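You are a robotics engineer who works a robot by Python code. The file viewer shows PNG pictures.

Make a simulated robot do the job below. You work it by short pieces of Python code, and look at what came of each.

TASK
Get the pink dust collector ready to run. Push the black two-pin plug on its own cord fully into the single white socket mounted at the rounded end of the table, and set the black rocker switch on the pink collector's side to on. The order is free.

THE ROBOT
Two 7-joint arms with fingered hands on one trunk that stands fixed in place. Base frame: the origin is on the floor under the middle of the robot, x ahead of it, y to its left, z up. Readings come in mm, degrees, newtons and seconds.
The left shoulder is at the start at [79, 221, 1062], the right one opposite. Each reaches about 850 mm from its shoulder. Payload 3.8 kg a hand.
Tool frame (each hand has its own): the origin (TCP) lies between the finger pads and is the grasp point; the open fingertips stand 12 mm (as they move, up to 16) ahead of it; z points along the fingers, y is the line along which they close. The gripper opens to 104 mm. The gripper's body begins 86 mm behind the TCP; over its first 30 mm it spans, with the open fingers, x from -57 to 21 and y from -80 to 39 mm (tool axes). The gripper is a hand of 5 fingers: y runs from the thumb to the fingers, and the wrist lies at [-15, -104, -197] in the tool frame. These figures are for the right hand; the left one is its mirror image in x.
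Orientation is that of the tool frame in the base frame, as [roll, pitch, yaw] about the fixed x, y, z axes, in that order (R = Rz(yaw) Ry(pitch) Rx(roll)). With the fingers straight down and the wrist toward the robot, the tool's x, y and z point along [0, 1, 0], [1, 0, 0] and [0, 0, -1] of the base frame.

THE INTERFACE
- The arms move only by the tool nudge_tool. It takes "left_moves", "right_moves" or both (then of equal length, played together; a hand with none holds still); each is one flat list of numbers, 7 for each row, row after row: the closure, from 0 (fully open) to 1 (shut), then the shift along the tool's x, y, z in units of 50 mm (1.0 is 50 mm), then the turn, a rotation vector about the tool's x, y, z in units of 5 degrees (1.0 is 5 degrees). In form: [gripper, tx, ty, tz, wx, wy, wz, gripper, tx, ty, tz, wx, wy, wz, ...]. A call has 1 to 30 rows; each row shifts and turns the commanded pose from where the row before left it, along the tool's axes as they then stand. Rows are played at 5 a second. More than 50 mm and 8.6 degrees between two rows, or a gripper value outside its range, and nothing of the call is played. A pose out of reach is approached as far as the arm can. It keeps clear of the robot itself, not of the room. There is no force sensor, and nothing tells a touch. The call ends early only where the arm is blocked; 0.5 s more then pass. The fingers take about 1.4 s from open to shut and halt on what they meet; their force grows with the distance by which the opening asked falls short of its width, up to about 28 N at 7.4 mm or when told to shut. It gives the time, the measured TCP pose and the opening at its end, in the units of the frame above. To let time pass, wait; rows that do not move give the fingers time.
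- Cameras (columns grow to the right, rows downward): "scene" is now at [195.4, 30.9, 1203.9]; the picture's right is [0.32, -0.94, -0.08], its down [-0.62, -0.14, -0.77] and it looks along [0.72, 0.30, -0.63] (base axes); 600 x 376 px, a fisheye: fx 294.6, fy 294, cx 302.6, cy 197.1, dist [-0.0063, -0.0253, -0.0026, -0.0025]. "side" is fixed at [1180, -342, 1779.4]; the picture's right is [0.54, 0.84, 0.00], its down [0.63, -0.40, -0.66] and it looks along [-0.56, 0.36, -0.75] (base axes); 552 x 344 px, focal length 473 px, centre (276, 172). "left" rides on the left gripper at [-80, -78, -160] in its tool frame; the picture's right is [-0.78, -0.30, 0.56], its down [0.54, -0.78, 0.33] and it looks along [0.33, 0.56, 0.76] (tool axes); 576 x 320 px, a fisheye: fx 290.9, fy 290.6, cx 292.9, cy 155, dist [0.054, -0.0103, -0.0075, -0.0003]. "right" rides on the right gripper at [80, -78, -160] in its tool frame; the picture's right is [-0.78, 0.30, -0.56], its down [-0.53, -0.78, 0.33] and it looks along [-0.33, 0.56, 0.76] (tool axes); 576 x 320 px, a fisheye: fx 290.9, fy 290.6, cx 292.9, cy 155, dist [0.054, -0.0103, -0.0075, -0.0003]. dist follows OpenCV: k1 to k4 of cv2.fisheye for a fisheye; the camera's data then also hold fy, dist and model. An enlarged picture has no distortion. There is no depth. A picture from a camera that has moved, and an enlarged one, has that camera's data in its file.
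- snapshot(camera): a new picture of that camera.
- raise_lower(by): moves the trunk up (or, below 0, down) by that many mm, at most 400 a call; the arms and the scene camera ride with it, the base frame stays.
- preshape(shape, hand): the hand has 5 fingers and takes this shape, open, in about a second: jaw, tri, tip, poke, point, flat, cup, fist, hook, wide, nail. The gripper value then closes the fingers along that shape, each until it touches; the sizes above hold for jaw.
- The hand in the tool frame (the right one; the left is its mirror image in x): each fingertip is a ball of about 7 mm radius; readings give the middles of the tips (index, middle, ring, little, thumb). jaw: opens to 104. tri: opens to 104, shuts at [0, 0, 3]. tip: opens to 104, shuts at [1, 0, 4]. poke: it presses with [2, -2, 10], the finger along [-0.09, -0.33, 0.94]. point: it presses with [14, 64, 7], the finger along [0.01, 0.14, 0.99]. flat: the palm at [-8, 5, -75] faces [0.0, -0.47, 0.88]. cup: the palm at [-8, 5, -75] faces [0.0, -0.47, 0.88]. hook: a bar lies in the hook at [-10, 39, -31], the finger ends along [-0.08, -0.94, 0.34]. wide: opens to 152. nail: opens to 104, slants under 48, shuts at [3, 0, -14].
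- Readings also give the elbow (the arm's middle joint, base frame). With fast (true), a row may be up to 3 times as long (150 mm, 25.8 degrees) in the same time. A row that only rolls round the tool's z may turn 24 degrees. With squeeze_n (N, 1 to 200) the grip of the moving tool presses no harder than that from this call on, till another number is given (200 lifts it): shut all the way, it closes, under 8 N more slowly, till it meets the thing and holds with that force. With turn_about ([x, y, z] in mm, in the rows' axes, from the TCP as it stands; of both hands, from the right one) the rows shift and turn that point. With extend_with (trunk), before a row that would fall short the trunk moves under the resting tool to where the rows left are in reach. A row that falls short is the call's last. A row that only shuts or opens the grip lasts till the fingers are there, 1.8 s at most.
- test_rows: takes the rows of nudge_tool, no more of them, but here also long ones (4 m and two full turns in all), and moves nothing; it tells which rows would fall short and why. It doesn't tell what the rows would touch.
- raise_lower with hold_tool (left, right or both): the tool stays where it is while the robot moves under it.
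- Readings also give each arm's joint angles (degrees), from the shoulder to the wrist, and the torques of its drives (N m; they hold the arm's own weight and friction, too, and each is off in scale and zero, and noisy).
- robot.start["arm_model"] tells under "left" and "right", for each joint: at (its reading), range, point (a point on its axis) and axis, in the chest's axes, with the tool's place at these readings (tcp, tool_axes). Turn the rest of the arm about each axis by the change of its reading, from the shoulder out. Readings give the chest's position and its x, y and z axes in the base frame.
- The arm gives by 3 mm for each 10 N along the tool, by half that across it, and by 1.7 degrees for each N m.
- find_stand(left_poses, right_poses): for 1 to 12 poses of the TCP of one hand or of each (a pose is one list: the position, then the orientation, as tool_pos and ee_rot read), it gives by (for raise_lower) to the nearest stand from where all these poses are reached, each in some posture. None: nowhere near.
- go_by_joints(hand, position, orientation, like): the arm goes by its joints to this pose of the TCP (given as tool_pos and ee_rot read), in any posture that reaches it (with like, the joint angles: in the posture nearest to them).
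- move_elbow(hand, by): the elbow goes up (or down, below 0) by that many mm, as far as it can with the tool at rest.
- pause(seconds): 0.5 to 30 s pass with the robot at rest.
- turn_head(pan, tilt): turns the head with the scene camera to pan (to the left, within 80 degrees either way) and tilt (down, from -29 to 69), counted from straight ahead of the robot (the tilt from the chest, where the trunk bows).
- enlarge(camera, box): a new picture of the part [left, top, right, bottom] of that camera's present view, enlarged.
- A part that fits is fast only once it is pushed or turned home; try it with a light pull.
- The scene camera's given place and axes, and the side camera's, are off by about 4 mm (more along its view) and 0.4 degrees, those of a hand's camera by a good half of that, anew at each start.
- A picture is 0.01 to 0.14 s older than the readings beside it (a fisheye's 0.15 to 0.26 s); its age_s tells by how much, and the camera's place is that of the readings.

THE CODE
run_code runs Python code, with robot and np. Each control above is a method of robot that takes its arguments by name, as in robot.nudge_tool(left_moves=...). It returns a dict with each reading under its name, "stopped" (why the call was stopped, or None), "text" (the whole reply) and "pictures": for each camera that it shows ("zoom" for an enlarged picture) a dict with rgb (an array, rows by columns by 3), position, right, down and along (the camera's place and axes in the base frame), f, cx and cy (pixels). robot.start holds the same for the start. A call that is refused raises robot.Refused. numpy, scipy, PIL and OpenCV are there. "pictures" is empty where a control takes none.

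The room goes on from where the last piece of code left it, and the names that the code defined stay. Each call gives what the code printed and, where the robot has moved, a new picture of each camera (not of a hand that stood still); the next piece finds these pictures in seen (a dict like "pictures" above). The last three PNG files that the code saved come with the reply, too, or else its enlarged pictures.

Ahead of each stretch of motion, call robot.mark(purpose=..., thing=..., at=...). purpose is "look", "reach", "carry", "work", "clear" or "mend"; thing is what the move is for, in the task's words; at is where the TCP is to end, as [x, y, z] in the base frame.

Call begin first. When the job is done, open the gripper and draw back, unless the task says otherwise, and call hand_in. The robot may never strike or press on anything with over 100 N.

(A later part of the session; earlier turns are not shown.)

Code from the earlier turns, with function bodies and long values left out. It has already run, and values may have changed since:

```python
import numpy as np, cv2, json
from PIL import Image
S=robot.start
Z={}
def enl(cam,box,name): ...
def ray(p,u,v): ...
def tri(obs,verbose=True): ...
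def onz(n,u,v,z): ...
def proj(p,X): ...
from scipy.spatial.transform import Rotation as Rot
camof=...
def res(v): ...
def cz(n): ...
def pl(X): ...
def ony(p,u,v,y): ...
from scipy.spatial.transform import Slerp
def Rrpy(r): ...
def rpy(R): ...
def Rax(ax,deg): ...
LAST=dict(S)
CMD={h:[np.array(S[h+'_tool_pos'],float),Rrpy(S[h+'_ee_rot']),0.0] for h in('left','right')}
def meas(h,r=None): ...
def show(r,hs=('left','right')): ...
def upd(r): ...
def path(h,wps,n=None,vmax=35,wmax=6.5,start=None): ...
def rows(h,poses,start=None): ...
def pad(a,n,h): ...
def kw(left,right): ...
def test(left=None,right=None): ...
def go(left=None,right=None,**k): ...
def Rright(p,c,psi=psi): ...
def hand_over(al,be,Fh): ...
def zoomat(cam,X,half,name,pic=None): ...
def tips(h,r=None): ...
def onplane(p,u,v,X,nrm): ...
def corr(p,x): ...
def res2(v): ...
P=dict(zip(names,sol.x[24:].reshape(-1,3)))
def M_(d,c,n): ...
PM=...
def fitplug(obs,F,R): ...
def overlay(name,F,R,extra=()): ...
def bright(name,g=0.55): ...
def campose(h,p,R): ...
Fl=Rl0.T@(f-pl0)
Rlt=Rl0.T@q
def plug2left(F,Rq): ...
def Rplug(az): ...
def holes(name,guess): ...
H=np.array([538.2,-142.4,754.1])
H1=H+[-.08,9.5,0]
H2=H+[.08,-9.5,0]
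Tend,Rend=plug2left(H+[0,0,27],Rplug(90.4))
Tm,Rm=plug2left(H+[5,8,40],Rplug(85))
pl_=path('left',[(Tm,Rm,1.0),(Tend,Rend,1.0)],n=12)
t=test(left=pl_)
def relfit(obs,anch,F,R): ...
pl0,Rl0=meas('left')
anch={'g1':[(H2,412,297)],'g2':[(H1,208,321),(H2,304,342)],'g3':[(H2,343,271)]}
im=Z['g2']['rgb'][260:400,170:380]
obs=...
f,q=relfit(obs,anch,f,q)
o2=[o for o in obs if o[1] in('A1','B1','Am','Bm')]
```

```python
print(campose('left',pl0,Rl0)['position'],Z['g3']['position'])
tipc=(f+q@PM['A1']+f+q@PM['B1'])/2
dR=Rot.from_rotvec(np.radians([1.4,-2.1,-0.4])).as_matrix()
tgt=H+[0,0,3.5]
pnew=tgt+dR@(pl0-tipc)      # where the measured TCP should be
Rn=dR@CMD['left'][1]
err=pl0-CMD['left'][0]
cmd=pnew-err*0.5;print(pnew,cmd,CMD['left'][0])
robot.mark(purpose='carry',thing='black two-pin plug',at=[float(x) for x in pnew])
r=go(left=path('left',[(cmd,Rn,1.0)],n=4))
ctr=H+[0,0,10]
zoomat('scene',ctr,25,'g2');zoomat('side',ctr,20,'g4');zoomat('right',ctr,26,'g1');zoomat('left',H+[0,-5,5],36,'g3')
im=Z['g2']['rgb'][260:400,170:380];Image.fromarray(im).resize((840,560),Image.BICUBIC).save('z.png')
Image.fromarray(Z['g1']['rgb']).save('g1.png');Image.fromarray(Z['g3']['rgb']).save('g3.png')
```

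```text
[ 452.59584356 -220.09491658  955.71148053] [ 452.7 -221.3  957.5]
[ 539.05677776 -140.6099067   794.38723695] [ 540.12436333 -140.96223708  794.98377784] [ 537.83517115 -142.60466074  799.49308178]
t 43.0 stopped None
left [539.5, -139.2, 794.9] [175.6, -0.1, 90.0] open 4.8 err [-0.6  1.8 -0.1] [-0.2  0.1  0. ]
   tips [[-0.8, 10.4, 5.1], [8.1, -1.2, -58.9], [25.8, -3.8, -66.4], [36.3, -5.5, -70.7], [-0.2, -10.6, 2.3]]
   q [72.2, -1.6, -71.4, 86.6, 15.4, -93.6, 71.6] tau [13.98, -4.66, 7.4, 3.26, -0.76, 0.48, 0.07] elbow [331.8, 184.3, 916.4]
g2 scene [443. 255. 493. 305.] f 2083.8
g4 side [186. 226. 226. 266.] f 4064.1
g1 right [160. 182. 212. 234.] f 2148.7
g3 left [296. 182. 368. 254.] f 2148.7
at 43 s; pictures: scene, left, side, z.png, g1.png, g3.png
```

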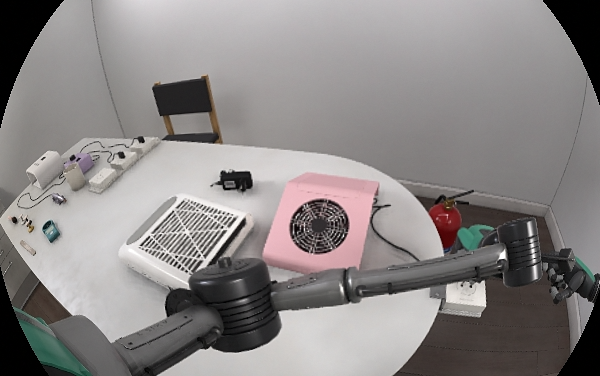

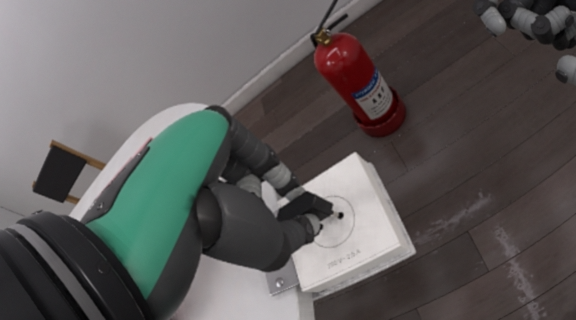

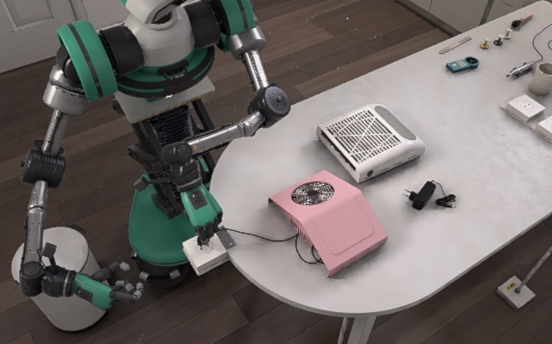

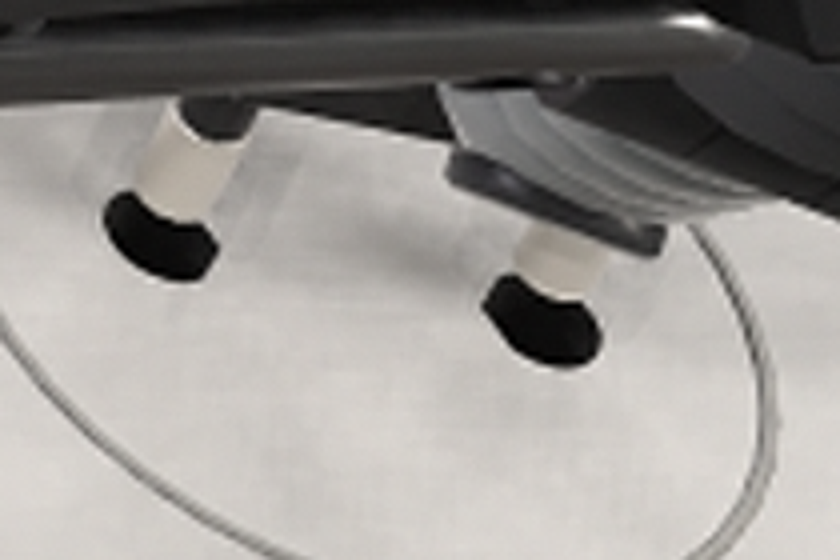

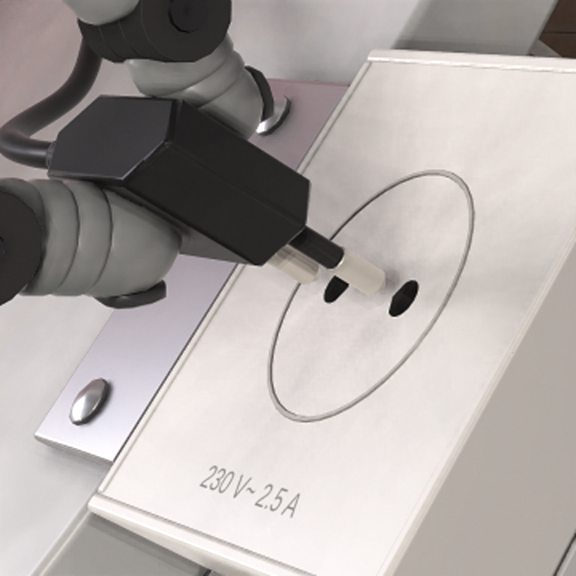

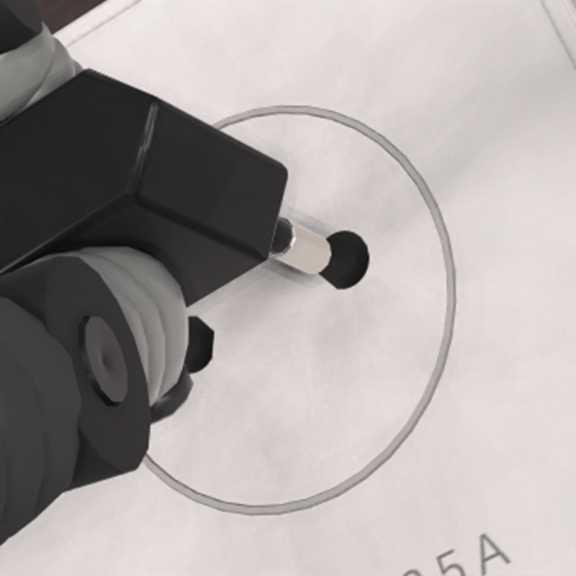

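```python
pl0,Rl0=meas('left')
zz=lambda u,v:(170+u/4,260+v/4)
obs=[('g1','Am',337,259),('g1','A1',384,285),('g1','B1',320,276),('g1','tBA',182,100),('g1','sBA',169,141),('g1','bBA',122,189),('g1','tFA',309,182),('g1','sFA',304,225),('g1','bFA',260,265),
('g2','Bm',*zz(215,118)),('g2','B1',*zz(168,218)),('g2','A1',*zz(548,297)),
('g3','A1',325,263),('g3','Am',283,236),('g3','tBA',88,69),('g3','sBA',157,101),('g3','bBA',135,196),('g3','sFA',286,169),('g3','bFA',267,258)]
anch={'g1':[(H2,403,298)],'g2':[(H1,*zz(160,236)),(H2,*zz(543,321))],'g3':[(H2,343,259)]}
f,q=relfit(obs,anch,pl0+Rl0@Fl,Rl0@Rlt)
bright('g4',0.8)
```

```text
offsets {'g1': [-2.6, 6.5], 'g2': [-4.2, 3.1], 'g3': [-7.3, 15.8]}
res [('g1', 'Am', [-2.0, -0.0]), ('g1', 'A1', [-1.0, 3.0]), ('g1', 'B1', [-2.0, 2.0]), ('g1', 'tBA', [0.0, -2.0]), ('g1', 'sBA', [-0.0, 3.0]), ('g1', 'bBA', [1.0, -1.0]), ('g1', 'tFA', [5.0, 1.0]), ('g1', 'sFA', [1.0, 3.0]), ('g1', 'bFA', [1.0, 5.0]), ('g2', 'Bm', [1.0, 0.0]), ('g2', 'B1', [1.0, -2.0]), ('g2', 'A1', [1.0, -2.0]), ('g3', 'A1', [-2.0, -8.0]), ('g3', 'Am', [-4.0, -2.0]), ('g3', 'tBA', [-2.0, -8.0]), ('g3', 'sBA', [-3.0, -1.0]), ('g3', 'bBA', [0.0, 3.0]), ('g3', 'sFA', [2.0, 1.0]), ('g3', 'bFA', [6.0, 3.0])]
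face-H [-0.4  0.8 22. ] rot [-0.6 -0.2  0.6]
tipA-H2 [-0.2  0.6  3.4] tipB-H1 [-0.4  0.6  3.2]
at 43 s; pictures: g4b.png
```

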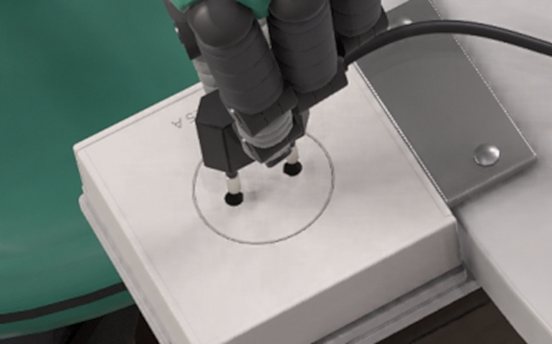

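```python
c0_=CMD['left'][0].copy();Rn=CMD['left'][1]
end=c0_+[0.2,-0.5,-25.5]
robot.mark(purpose='work',thing='black two-pin plug into the white socket',at=[float(x) for x in end])
ps=[(c0_+[0.2,-0.5,-d],Rn,1.0) for d in(2,4.5,7.5,11,14.5,18,21,23.5,25.5)]
r=go(left=ps)
ctr=H+[0,0,8]
zoomat('scene',ctr,25,'g2');zoomat('side',ctr,20,'g4');zoomat('right',ctr,26,'g1');zoomat('left',H+[0,-5,5],40,'g3')
```

```text
t 45.1 stopped None
left [539.5, -142.6, 777.6] [175.4, -0.1, 89.9] open 5.1 err [-0.8 -1.1  8.1] [-0.2 -0.1 -0.1]
   tips [[-0.8, 10.4, 5.1], [8.1, -1.2, -58.9], [25.8, -3.8, -66.4], [36.3, -5.5, -70.7], [-0.2, -10.6, 2.3]]
   q [70.7, -1.9, -72.6, 85.0, 13.9, -91.4, 72.3] tau [8.84, -2.51, 3.86, 0.67, 0.51, -0.12, -0.04] elbow [328.0, 185.5, 908.7]
g2 scene [443. 255. 493. 305.] f 2083.8
g4 side [186. 226. 226. 266.] f 4064.1
g1 right [162. 182. 214. 234.] f 2148.7
g3 left [277. 175. 357. 255.] f 1971.3
at 45 s; pictures: scene, left, side, g4.png, g1.png, g3.png
```

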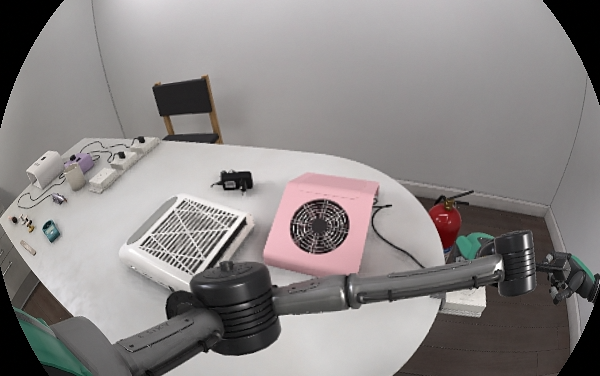

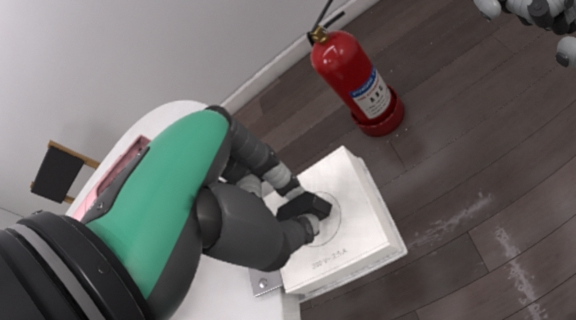

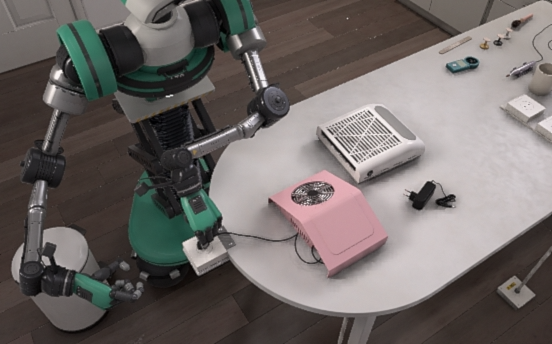

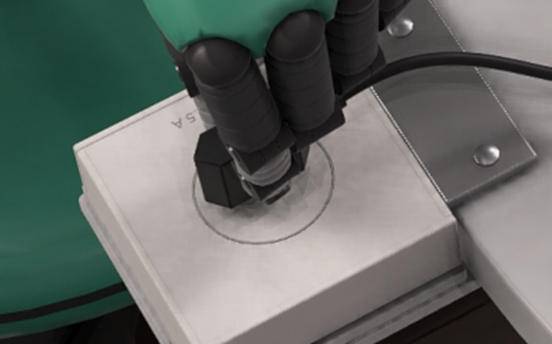

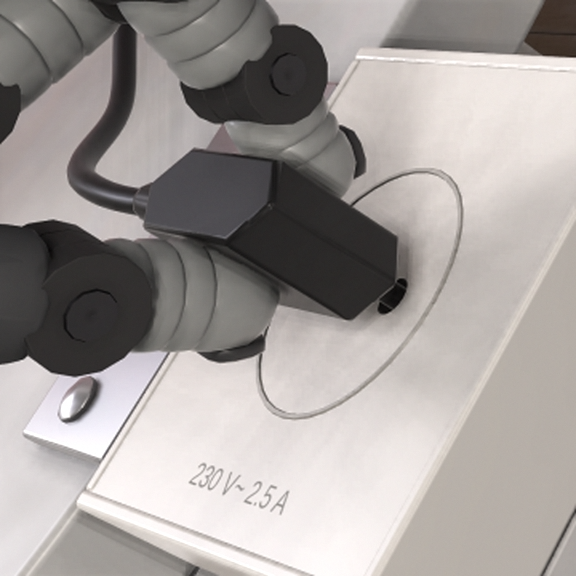

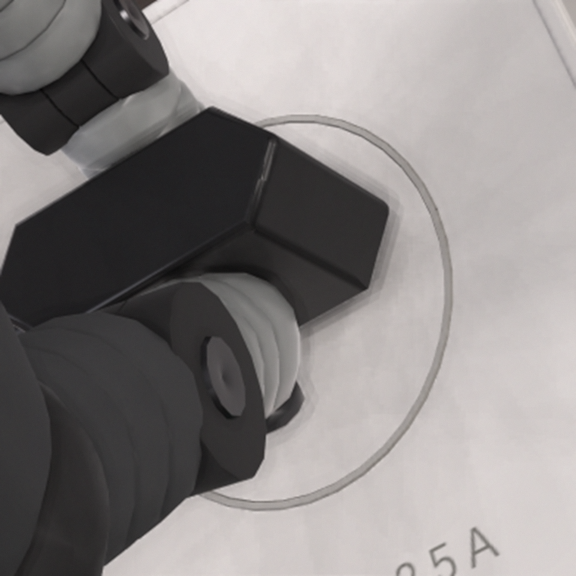

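```python
pl0,Rl0=meas('left')
obs=[('g1','tBA',279,160),('g1','sBA',273,202),('g1','bBA',227,243),('g1','tFA',397,238),('g1','sFA',395,280),('g1','bFA',351,320),('g1','tBB',196,150),
('g3','tBA',210,107),('g3','sBA',275,137),('g3','bBA',252,223),('g3','sFA',388,206),('g3','bFA',367,289),('g4','sFA',207,202),('g4','tFA',230,208),('g4','sBA',195,157),('g4','tBA',221,164)]
anch={'g1':[(H2,392.5,296)],'g3':[(H,292,312)],'g4':[(H,263,188)]}
f,q=relfit(obs,anch,pl0+Rl0@Fl,Rl0@Rlt)
c1_=CMD['left'][0].copy()
ps=[(c1_+[0.2,0.3,-d],Rn,1.0) for d in(2,4,6,7.5)]
r=go(left=ps)
zoomat('scene',ctr,25,'g2');zoomat('side',ctr,20,'g4');zoomat('right',ctr,26,'g1');zoomat('left',H+[0,-5,5],40,'g3')
```

```text
offsets {'g1': [-6.6, 0.1], 'g3': [-23.2, 6.4], 'g4': [1.4, -7.8]}
res [('g1', 'tBA', [-1.0, -9.0]), ('g1', 'sBA', [-4.0, -7.0]), ('g1', 'bBA', [-3.0, -5.0]), ('g1', 'tFA', [2.0, -5.0]), ('g1', 'sFA', [-2.0, -3.0]), ('g1', 'bFA', [-1.0, -2.0]), ('g1', 'tBB', [-3.0, -2.0]), ('g3', 'tBA', [2.0, -0.0]), ('g3', 'sBA', [-0.0, 1.0]), ('g3', 'bBA', [8.0, 4.0]), ('g3', 'sFA', [10.0, 3.0]), ('g3', 'bFA', [19.0, 3.0]), ('g4', 'sFA', [1.0, 4.0]), ('g4', 'tFA', [4.0, 7.0]), ('g4', 'sBA', [4.0, 7.0]), ('g4', 'tBA', [4.0, 9.0])]
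face-H [-0.1 -0.9  5.7] rot [0.2 0.9 2.8]
tipA-H2 [  0.   -0.8 -13.1] tipB-H1 [ -0.9  -0.8 -13. ]
t 46.4 stopped None
left [538.5, -141.4, 770.9] [175.3, -0.1, 90.0] open 5.3 err [-2.  -0.2  8.9] [-0.2 -0.2  0. ]
   tips [[-0.4, 10.8, 5.3], [8.1, -1.2, -58.9], [25.8, -3.8, -66.4], [36.3, -5.5, -70.7], [0.6, -10.2, 1.8]]
   q [70.2, -1.7, -72.8, 84.9, 13.4, -90.8, 72.5] tau [6.86, -0.78, 2.25, -0.55, 0.77, -0.38, -0.04] elbow [324.4, 187.6, 904.8]
g2 scene [443. 255. 493. 305.] f 2083.8
g4 side [186. 226. 226. 266.] f 4064.1
g1 right [162. 182. 214. 234.] f 2148.7
g3 left [274. 171. 354. 251.] f 1983.5
at 46 s; pictures: scene, left, side, g4.png, g1.png, g3.png
```

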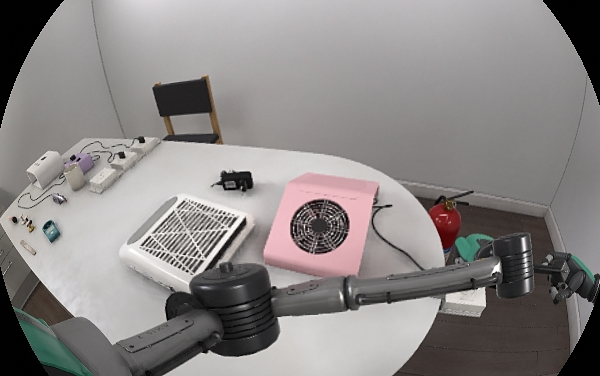

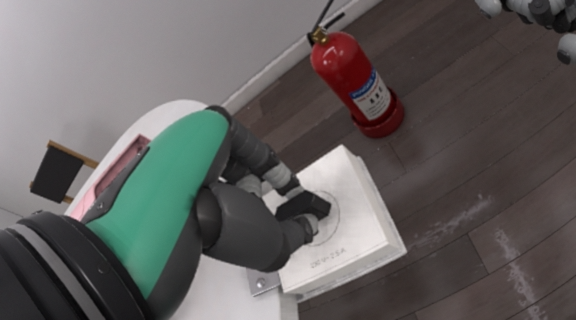

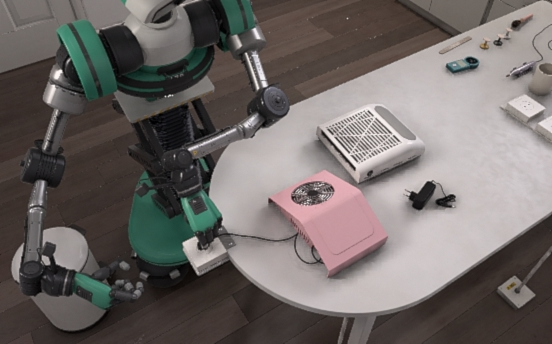

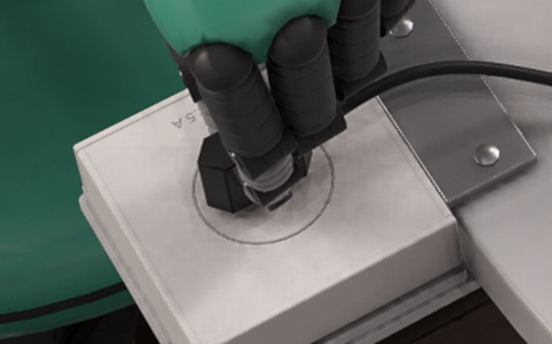

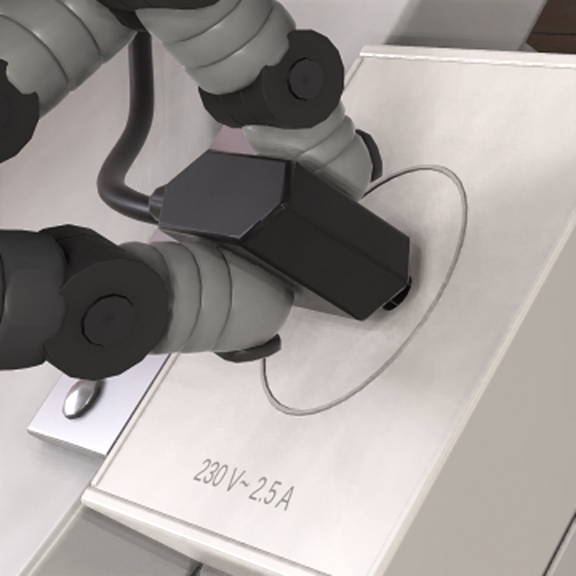

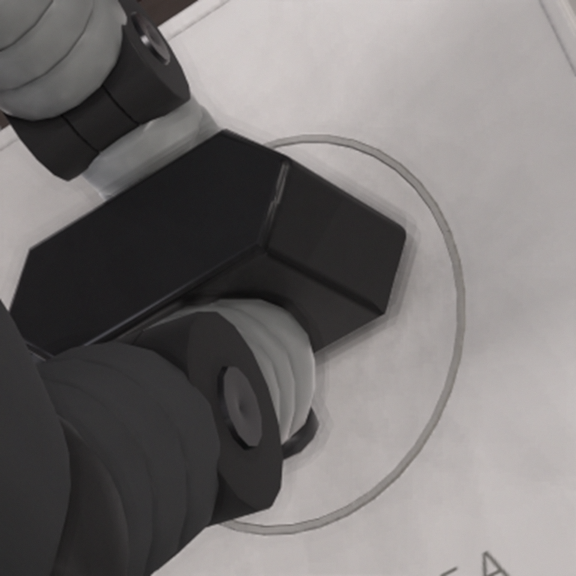

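```python
def fk(h,q,r=None):
    r=r or LAST;m=S['arm_model'][h];Rc=np.array(r['chest axes']).T;pc=np.array(r['chest position'])
    T=np.eye(4);pts=[];axs=[]
    for a,p,ax,qq in zip(m['at'],m['point'],m['axis'],q):
        p=np.array(p);ax=np.array(ax);pts.append(pc+Rc@(T[:3,:3]@p+T[:3,3]));axs.append(Rc@T[:3,:3]@ax)
        R=Rax(ax,qq-a);M=np.eye(4);M[:3,:3]=R;M[:3,3]=p-R@p;T=T@M
    return pc+Rc@(T[:3,:3]@m['tcp']+T[:3,3]),Rc@T[:3,:3]@np.array(m['tool_axes']).T,np.array(pts),np.array(axs)
def wrench(h,tau0,r=None,full=False):
    r=r or LAST;p,R,pts,axs=fk(h,r[h+'_joint angles'],r);J=np.array([np.r_[np.cross(a,(p-o)/1000),a] for a,o in zip(axs,pts)])
    d=np.array(r[h+'_joint torques'])-tau0;W=1/np.array([.6,.6,.4,.4,.15,.15,.1])
    Jx=J if full else J[:,:3]
    x=np.linalg.lstsq(Jx*W[:,None],d*W,rcond=None)[0];return np.round(x,1),np.round(d-Jx@x,2)
tau0=np.array([13.85,-5.0,7.3,3.8,-0.69,0.43,0.05])
print(LAST['chest position'],fk('left',LAST['left_joint angles'])[0])
print(wrench('left',tau0),wrench('left',tau0,full=True))
rr=dict(LAST);rr['left_joint torques']=[8.84,-2.51,3.86,0.67,0.51,-0.12,-0.04];print(wrench('left',tau0,rr))
def circ(name):
    # centre of the socket's ring from its visible arcs
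    g=cv2.GaussianBlur(cv2.cvtColor(Z[name]['rgb'],cv2.COLOR_RGB2GRAY).astype(np.float32),(0,0),1.2)
    bg=cv2.GaussianBlur(g,(0,0),5);ridge=bg-g;ok=cv2.erode((g>0.55*np.percentile(g,90)).astype(np.uint8),np.ones((15,15)))
    from scipy.ndimage import map_coordinates
    best=None;th=np.linspace(0,2*np.pi,180,endpoint=False);cam=cz(name)
    for rad in(21,21.5,22):
        uv=np.array([proj(cam,H+[rad*np.cos(t),rad*np.sin(t),0]) for t in th])
        for du in np.arange(-35,36,1.):
            for dv in np.arange(-35,36,1.):
                s=map_coordinates(ridge*1 if False else RK,[uv[:,1]+dv,uv[:,0]+du],order=1).sum() if False else 0
        RK=ridge*ok
        U=np.round(uv).astype(int)
        for du in range(-35,36):
            for dv in range(-35,36):
                s=RK[np.clip(U[:,1]+dv,0,g.shape[0]-1),np.clip(U[:,0]+du,0,g.shape[1]-1)].sum()
                if best is None or s>best[0]:best=(s,rad,du,dv)
    c=proj(cam,H)+best[2:];print(name,best,np.round(c,1));return [(H,c[0],c[1])]
anch={k:circ(k) for k in('g1','g3','g4')}
pl0,Rl0=meas('left')
obs=[('g1','tBA',294,162),('g1','sBA',287,203),('g1','bBA',241,245),('g1','tFA',409,240),('g1','sFA',408,281),('g1','bFA',361,321),('g1','tBB',210,152),
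('g3','tBA',226,129),('g3','sBA',290,159),('g3','bBA',267,247),('g3','sFA',405,230),('g3','bFA',383,314),('g4','sFA',209,207),('g4','tFA',232,213),('g4','sBA',198,162),('g4','tBA',224,170)]
f,q=relfit(obs,anch,pl0+Rl0@Fl,Rl0@Rlt)
```

```text
[39.4, 0.9, 1071.5] [ 539.27073686 -141.38666275  771.95763256]
(array([  1.8,   0.3, -16.9]), array([ 0.29,  0.07, -0.53,  0.17, -0.07, -0.03,  0.07])) (array([  0.6,   0.7, -17.4,  -0.1,  -0.4,   0.1]), array([ 0.5 ,  0.15, -0.22, -0.  ,  0.04,  0.01,  0.01]))
(array([  0.8,   0. , -12. ]), array([ 0.29, -0.16, -0.14, -0.1 ,  0.01, -0.02,  0.02]))
g1 (np.float32(1859.4017), 21, 7, -4) [359.9 284.8]
g3 (np.float32(891.5337), 21, 6, 12) [275.5 337.4]
g4 (np.float32(1705.5243), 21, -1, 1) [263.4 181.2]
offsets {'g1': [-7.0, 4.0], 'g3': [-6.0, -12.0], 'g4': [1.0, -1.0]}
res [('g1', 'tBA', [1.0, -5.0]), ('g1', 'sBA', [-0.0, -0.0]), ('g1', 'bBA', [0.0, 0.0]), ('g1', 'tFA', [5.0, -4.0]), ('g1', 'sFA', [1.0, 0.0]), ('g1', 'bFA', [5.0, 1.0]), ('g1', 'tBB', [-4.0, -3.0]), ('g3', 'tBA', [-5.0, -4.0]), ('g3', 'sBA', [-4.0, 0.0]), ('g3', 'bBA', [2.0, 3.0]), ('g3', 'sFA', [-1.0, 4.0]), ('g3', 'bFA', [7.0, 4.0]), ('g4', 'sFA', [-3.0, -2.0]), ('g4', 'tFA', [-0.0, 0.0]), ('g4', 'sBA', [-4.0, 1.0]), ('g4', 'tBA', [-4.0, 1.0])]
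face-H [ 0.  -1.8  3.9] rot [ 1.8 -0.2  1.8]
tipA-H2 [  0.4  -1.2 -15.1] tipB-H1 [ -0.2  -1.2 -14.5]
at 46 s; pictures: none, as the robot has not moved
```

```python
c1_=CMD['left'][0].copy()
ps=[(c1_+[0.0,1.2*min(1,d/4),-d],Rn,1.0) for d in(2,4,6,8,9)]
r=go(left=ps);print(wrench('left',tau0))
zoomat('scene',ctr,25,'g2');zoomat('side',ctr,20,'g4');zoomat('right',ctr,26,'g1');zoomat('left',H+[0,-5,5],40,'g3')
```

```text
t 47.4 stopped None
left [539.9, -141.8, 771.0] [174.9, 0.2, 89.8] open 5.6 err [-0.6 -1.8 18. ] [-0.5 -0.6 -0.2]
   tips [[-0.4, 10.8, 5.3], [8.1, -1.2, -58.9], [25.8, -3.8, -66.4], [36.3, -5.5, -70.7], [0.1, -10.1, 2.2]]
   q [69.8, -1.5, -73.0, 84.9, 12.7, -90.2, 72.8] tau [1.26, 0.32, -1.12, -3.49, 2.17, -0.85, -0.17] elbow [322.5, 185.6, 908.8]
(array([  1.6,  -0.4, -28.6]), array([ 0.19, -0.74, -0.47, -0.17, -0.11, -0.08,  0.04]))
g2 scene [443. 255. 493. 305.] f 2083.8
g4 side [186. 226. 226. 266.] f 4064.1
g1 right [164. 182. 216. 234.] f 2148.7
g3 left [273. 171. 353. 251.] f 1986.5
at 47 s; pictures: scene, side, g4.png, g1.png, g3.png
```

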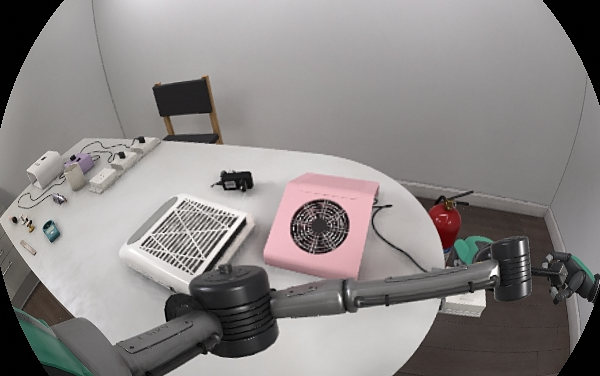

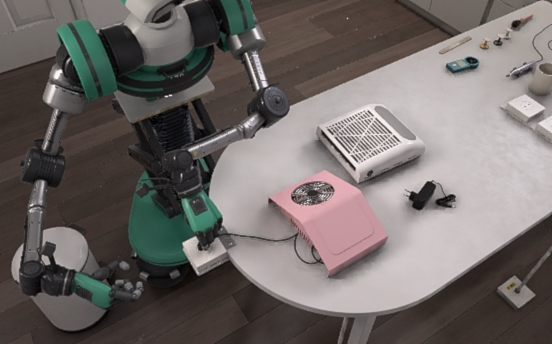

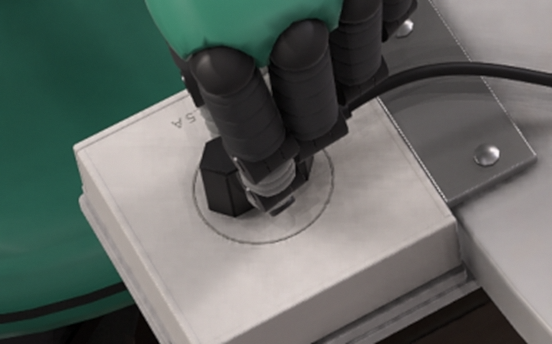

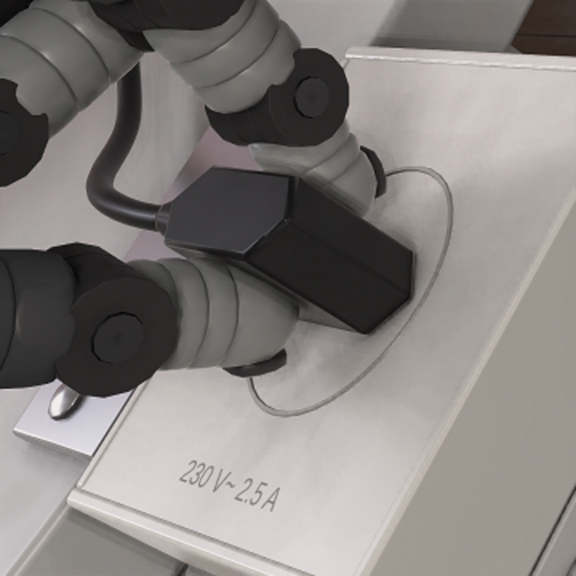

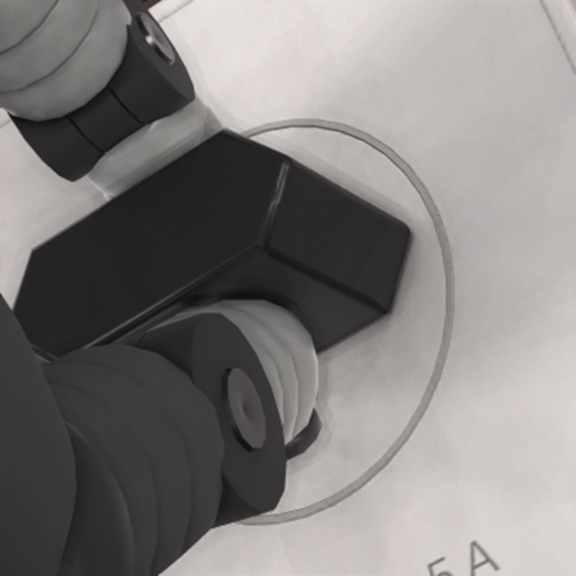

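```python
def circ(name):
    g=cv2.GaussianBlur(cv2.cvtColor(Z[name]['rgb'],cv2.COLOR_RGB2GRAY).astype(np.float32),(0,0),1.2)
    RK=(cv2.GaussianBlur(g,(0,0),5)-g)*cv2.erode((g>0.5*np.percentile(g,90)).astype(np.uint8),np.ones((11,11)))
    best=None;th=np.linspace(0,2*np.pi,240,endpoint=False);cam=cz(name)
    for rad in(20.4,20.7,21,21.3):
        U=np.round([proj(cam,H+[rad*np.cos(t),rad*np.sin(t),0]) for t in th]).astype(int)
        for du in range(-35,36):
            for dv in range(-35,36):
                s=RK[np.clip(U[:,1]+dv,0,g.shape[0]-1),np.clip(U[:,0]+du,0,g.shape[1]-1)].sum()
                if best is None or s>best[0]:best=(s,rad,du,dv)
    c=proj(cam,H)+best[2:];print(name,best,np.round(c,1));return [(H,c[0],c[1])]
anch={k:circ(k) for k in('g1','g3','g4')}
pl0,Rl0=meas('left')
obs=[('g1','tBA',299,178),('g1','sBA',292,219),('g1','bBA',245,259),('g1','tFA',415,253),('g1','sFA',412,294),('g1','bFA',366,334),('g1','tBB',215,168),
('g3','tBA',226,129),('g3','sBA',290,159),('g3','bBA',268,247),('g3','sFA',409,229),('g3','bFA',388,312),('g4','sFA',212,211),('g4','tFA',235,218),('g4','sBA',200,167),('g4','tBA',226,175)]
f,q=relfit(obs,anch,pl0+Rl0@Fl,Rl0@Rlt)
print(tips('left')[[0,4]]-f)
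bright('g1',0.6)
```

```text
g1 (np.float32(2631.331), 20.4, -5, -3) [350.1 285.9]
g3 (np.float32(2593.592), 20.4, 3, -5) [268.4 317.2]
g4 (np.float32(2559.3335), 20.4, -1, 3) [263.4 183.2]
offsets {'g1': [5.0, 3.0], 'g3': [-3.0, 5.0], 'g4': [1.0, -3.0]}
res [('g1', 'tBA', [-0.0, -5.0]), ('g1', 'sBA', [-1.0, -1.0]), ('g1', 'bBA', [2.0, 1.0]), ('g1', 'tFA', [2.0, -3.0]), ('g1', 'sFA', [-0.0, 1.0]), ('g1', 'bFA', [4.0, 1.0]), ('g1', 'tBB', [-2.0, -3.0]), ('g3', 'tBA', [-2.0, -4.0]), ('g3', 'sBA', [-2.0, 0.0]), ('g3', 'bBA', [2.0, 2.0]), ('g3', 'sFA', [-1.0, 2.0]), ('g3', 'bFA', [5.0, 3.0]), ('g4', 'sFA', [-2.0, -1.0]), ('g4', 'tFA', [-0.0, 1.0]), ('g4', 'sBA', [-1.0, 1.0]), ('g4', 'tBA', [-1.0, 2.0])]
face-H [-0.3 -0.9  0.2] rot [ 0.8 -0.2  1.5]
tipA-H2 [  0.   -0.7 -18.6] tipB-H1 [ -0.4  -0.7 -18.4]
[[13.22042193  1.08217388 12.36228359]
 [-7.87051986  1.66008841 13.59036727]]
at 47 s; pictures: g1b.png
```

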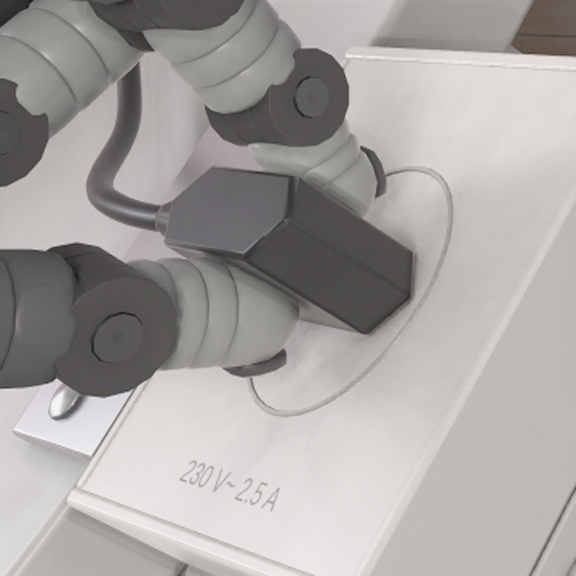

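```python
def Rfam(eps,rho,gam):
    e,g=np.radians([eps,gam]);z=np.array([np.sin(g)*np.cos(e),-np.cos(g)*np.cos(e),-np.sin(e)]);y=np.array([np.cos(g),np.sin(g),0]);x=np.cross(y,z)
    a=np.radians(rho);y2=y*np.cos(a)+x*np.sin(a);return np.c_[np.cross(y2,z),y2,z]
print(np.round(Rfam(35,30,0),2))
print('white corners',np.round(onz(cz('f2'),191,243,750)),np.round(onz(cz('f2'),362,166,750)),np.round(onz(cz('f1'),372,466,750)),tri([(cz('f2'),186,205),(cz('f1'),543,189)]))
print('adapter',[np.round(onz(cz('f2'),u,v,z)) for u,v,z in[(314,273,765),(316,261,765),(350,315,760),(385,238,780),(457,305,755)]])
c1_=CMD['left'][0].copy();Rn=CMD['left'][1]
rel=c1_+[0,-0.5,18.0]
robot.mark(purpose='clear',thing='black two-pin plug',at=[float(x) for x in rel+[0,0,55]])
ps=[(c1_+[0,-0.5*d/18,d],Rn,1.0) for d in(6,13,18)]+[(rel,Rn,0.62)]+[(rel+[0,0,d],Rn,0.62) for d in(5,16,33)]
Rlook=Rfam(35,25,5);Tlook=np.array([655,335,862.])
sl=Slerp([0,1],Rot.from_matrix([Rn,Rlook]))
st=[rel+[0,0,33],Rn,0.62]
ps2=path('left',[(np.array([548,-105,865.]),sl(0.08).as_matrix(),0.62),(np.array([590,80,915.]),sl(0.45).as_matrix(),0.62),(np.array([635,260,905.]),sl(0.85).as_matrix(),0.62),(Tlook,Rlook,0.62)],start=st,n=19)
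test(left=ps+ps2);print(np.abs(np.array(rows('left',ps+ps2)).reshape(-1,7)).max(0))
```

```text
[[-0.5   0.87  0.  ]
 [ 0.5   0.29 -0.82]
 [-0.71 -0.41 -0.57]]
[575.1 311.3 809.7] [2.0, 2.0]
white corners [581. 325. 750.] [595. 552. 750.] [374. 337. 750.] [575.11397535 311.33031626 809.71531421]
adapter [array([686., 394., 765.]), array([676., 407., 765.]), array([742., 392., 760.]), array([698., 475., 780.]), array([787., 493., 755.])]
every row is in reach
left fingertips at the last pose, as now bent (base frame): [[665.0, 334.0, 856.0], [645.0, 387.0, 891.0], [634.0, 401.0, 882.0], [628.0, 410.0, 877.0], [646.0, 331.0, 865.0]]
[1.         0.57738006 0.39312444 0.5045815  0.18872594 0.74119947
 0.40872064]
at 47 s; pictures: scene, side
```

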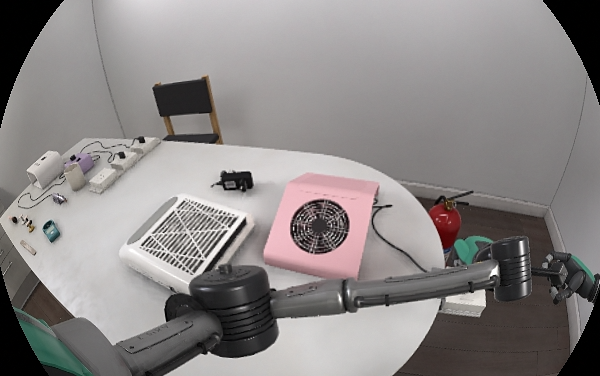

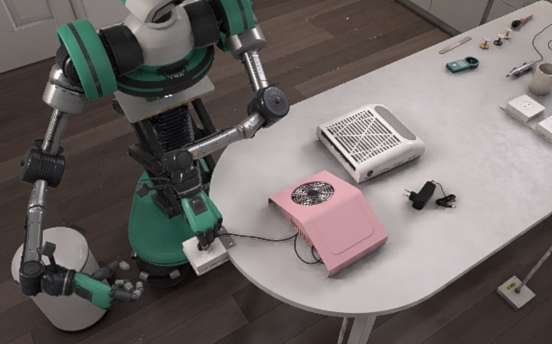

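```python
r=go(left=ps)
zoomat('scene',ctr,25,'g2');zoomat('side',ctr,20,'g4');zoomat('right',ctr,26,'g1');zoomat('left',H+[0,-5,5],36,'g3')
bright('g4',0.6);bright('g1',0.6);bright('g3',0.6)
```

```text
t 50.3 stopped None
left [539.4, -142.0, 803.7] [175.7, -0.4, 90.0] open 39.3 err [-1.1 -1.5 -0.3] [0.1 0.2 0. ]
   tips [[-0.3, 27.3, 3.8], [8.5, -4.5, -47.3], [25.0, -7.0, -55.4], [35.7, -7.1, -61.5], [0.7, -28.4, 3.1]]
   q [75.8, -1.4, -73.4, 86.5, 19.1, -94.0, 73.5] tau [14.31, -5.12, 7.92, 2.86, -0.7, 0.37, 0.05] elbow [340.1, 186.6, 930.1]
g2 scene [443. 255. 493. 305.] f 2083.8
g4 side [186. 226. 226. 266.] f 4064.1
g1 right [160. 183. 212. 235.] f 2148.7
g3 left [301. 185. 373. 257.] f 2145.2
at 50 s; pictures: scene, left, side, g4b.png, g1b.png, g3b.png
```

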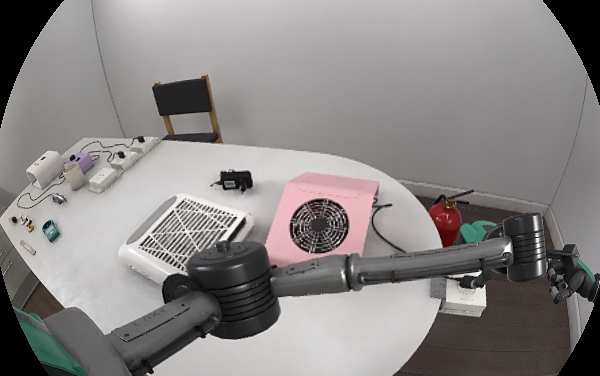

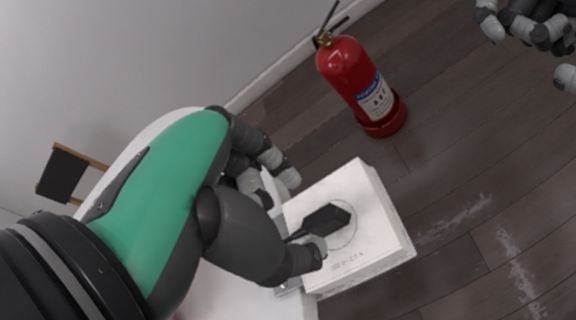

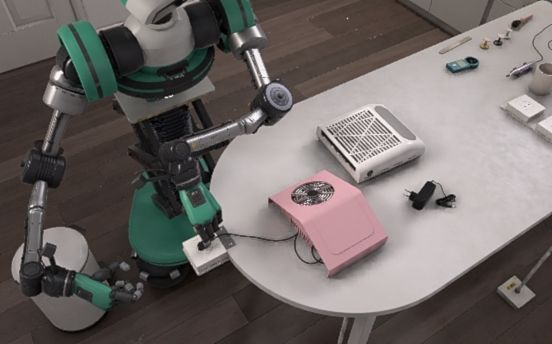

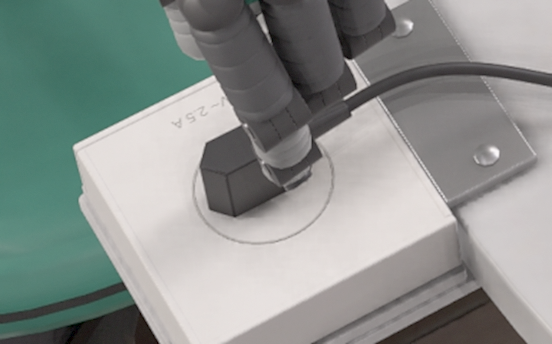

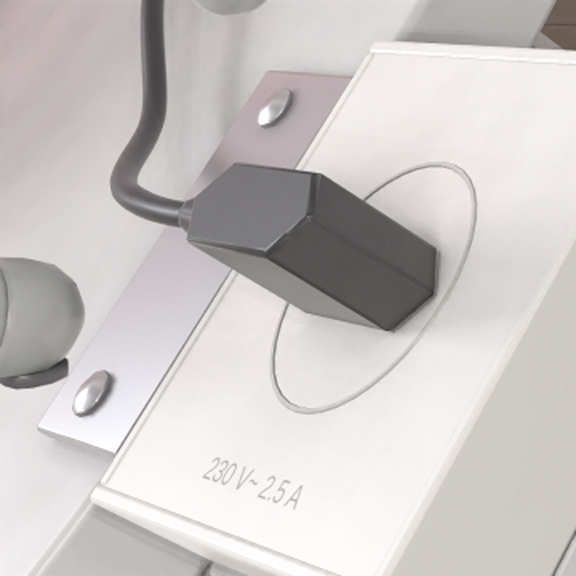

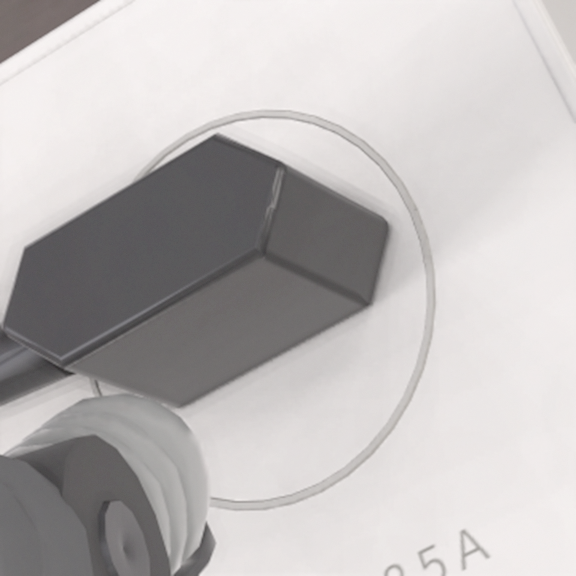

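```python
anch={k:circ(k) for k in('g1','g3','g4')}
obs=[('g1','tBA',320,174),('g1','sBA',313,215),('g1','bBA',266,255),('g1','tFA',437,249),('g1','sFA',435,291),('g1','bFA',389,331),('g1','tBB',236,164),('g1','bBB',188,238),('g1','bFB',305,312),
('g3','tBA',217,134),('g3','sBA',283,164),('g3','bBA',262,252),('g3','sFA',388,223),('g3','bFA',370,304),('g3','bFB',181,406),('g3','bBB',66,365),('g3','tBB',24,247),('g3','sBB',3,330),('g4','sFA',212,211),('g4','tFA',235,217),('g4','sBA',200,167),('g4','tBA',226,175)]
f,q=relfit(obs,anch,f,q)
zoomat('scene',P['hub'],30,'k1')
```

```text
g1 (np.float32(6388.2563), 20.4, 15, -7) [373.2 283.1]
g3 (np.float32(3142.5764), 20.4, -13, -13) [247.5 306. ]
g4 (np.float32(3080.2744), 20.4, -1, 3) [263.4 183.2]
offsets {'g1': [-15.0, 7.0], 'g3': [13.0, 13.0], 'g4': [1.0, -3.0]}
res [('g1', 'tBA', [0.0, -6.0]), ('g1', 'sBA', [-3.0, -1.0]), ('g1', 'bBA', [-0.0, 1.0]), ('g1', 'tFA', [4.0, -3.0]), ('g1', 'sFA', [-1.0, 1.0]), ('g1', 'bFA', [2.0, 1.0]), ('g1', 'tBB', [1.0, -6.0]), ('g1', 'bBB', [-4.0, 3.0]), ('g1', 'bFB', [2.0, 2.0]), ('g3', 'tBA', [-1.0, -6.0]), ('g3', 'sBA', [-0.0, 1.0]), ('g3', 'bBA', [6.0, 1.0]), ('g3', 'sFA', [-2.0, 0.0]), ('g3', 'bFA', [3.0, 1.0]), ('g3', 'bFB', [-1.0, 6.0]), ('g3', 'bBB', [-3.0, 5.0]), ('g3', 'tBB', [-2.0, -2.0]), ('g3', 'sBB', [2.0, -2.0]), ('g4', 'sFA', [-2.0, -0.0]), ('g4', 'tFA', [-0.0, 3.0]), ('g4', 'sBA', [-1.0, 1.0]), ('g4', 'tBA', [-1.0, 2.0])]
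face-H [ 0.1 -0.9  0.3] rot [ 0.6 -0.1  0.5]
tipA-H2 [  0.2  -0.7 -18.5] tipB-H1 [  0.1  -0.8 -18.3]
k1 scene [289. 193. 349. 253.] f 2238.3
at 50 s; pictures: k1.png
```

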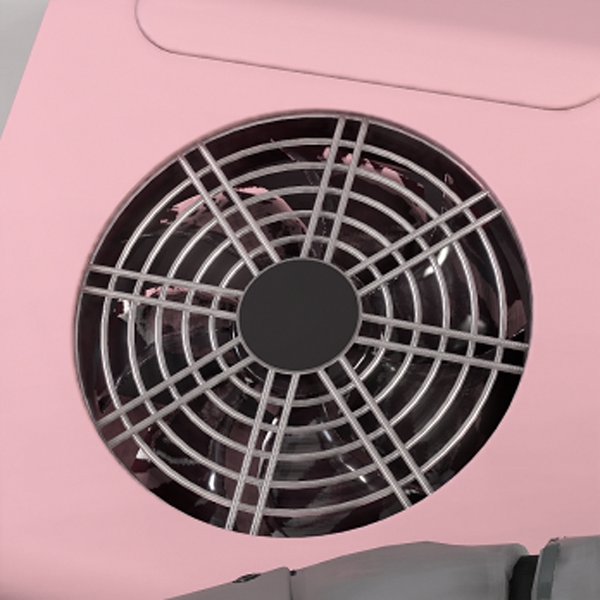

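```python
robot.mark(purpose='reach',thing="black rocker switch on the pink collector's side",at=[float(x) for x in Tlook])
r=go(left=ps2)
zoomat('left',[640,238,775],80,'s1')
```

```text
t 54.5 stopped None
left [655.9, 335.2, 862.5] [-148.5, 47.8, 134.4] open 39.3 err [0.9 0.2 0.5] [-0.1  0.3  0. ]
   tips [[-0.3, 27.3, 3.8], [8.5, -4.5, -47.3], [25.6, -7.8, -55.1], [35.7, -7.1, -61.5], [0.7, -28.4, 3.1]]
   q [51.6, 47.3, -12.9, 74.7, 78.9, -70.8, 43.4] tau [13.16, 7.76, 6.64, 4.28, 0.52, 0.9, 0.12] elbow [224.6, 430.7, 921.7]
s1 left [269. 173. 429. 320.] f 891.0
at 54 s; pictures: scene, left, side, s1.png
```

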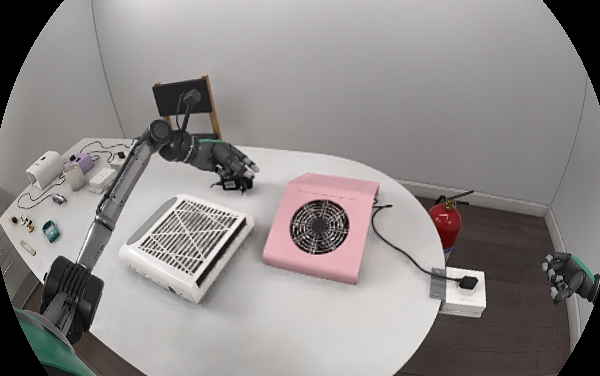

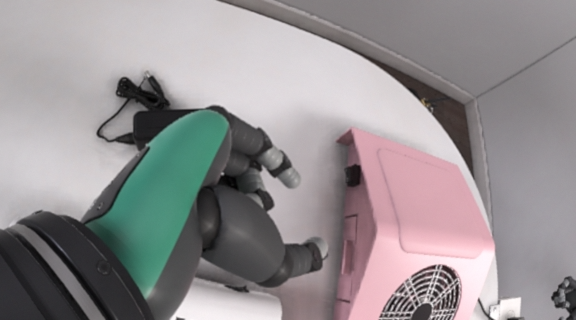

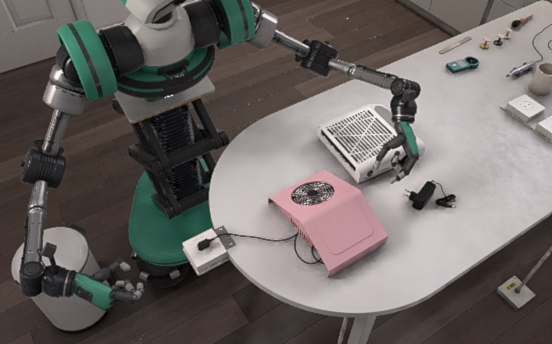

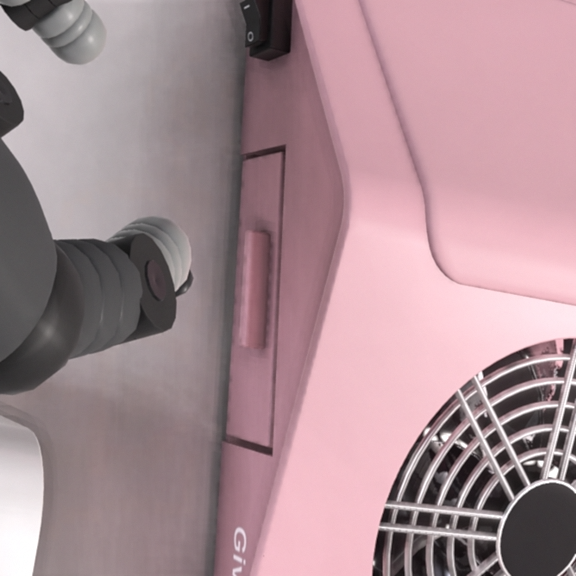

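```python
enl('left',[330,152,376,198],'s2');camof['s2']='left';bright('s2',0.55)
enl('left',[320,118,420,218],'s3');camof['s3']='left'
im=Z['s2']['rgb'];big=(255*(im/255.)**0.5).astype(np.uint8)
Image.fromarray(big[170:410,170:410]).resize((960,960),Image.BICUBIC).save('z.png')
```

```text
s2 (576, 576, 3) {'position': array([ 613.4,  399.6, 1039.8]), 'right': array([ 0.1414, -0.9227,  0.3587]), 'down': array([-0.912 , -0.2624, -0.3153]), 'along': array([ 0.385 , -0.2826, -0.8786]), 'f': 2148.7, 'cx': -166.3, 'cy': 135.6, 'age_s': 0.232}
s3 (576, 576, 3) {'position': array([ 613.4,  399.6, 1039.8]), 'right': array([ 0.1414, -0.9227,  0.3587]), 'down': array([-0.912 , -0.2624, -0.3153]), 'along': array([ 0.385 , -0.2826, -0.8786]), 'f': 1534.8, 'cx': -143.5, 'cy': 213.4, 'age_s': 0.232}
at 54 s; pictures: s2b.png, s3.png, z.png
```

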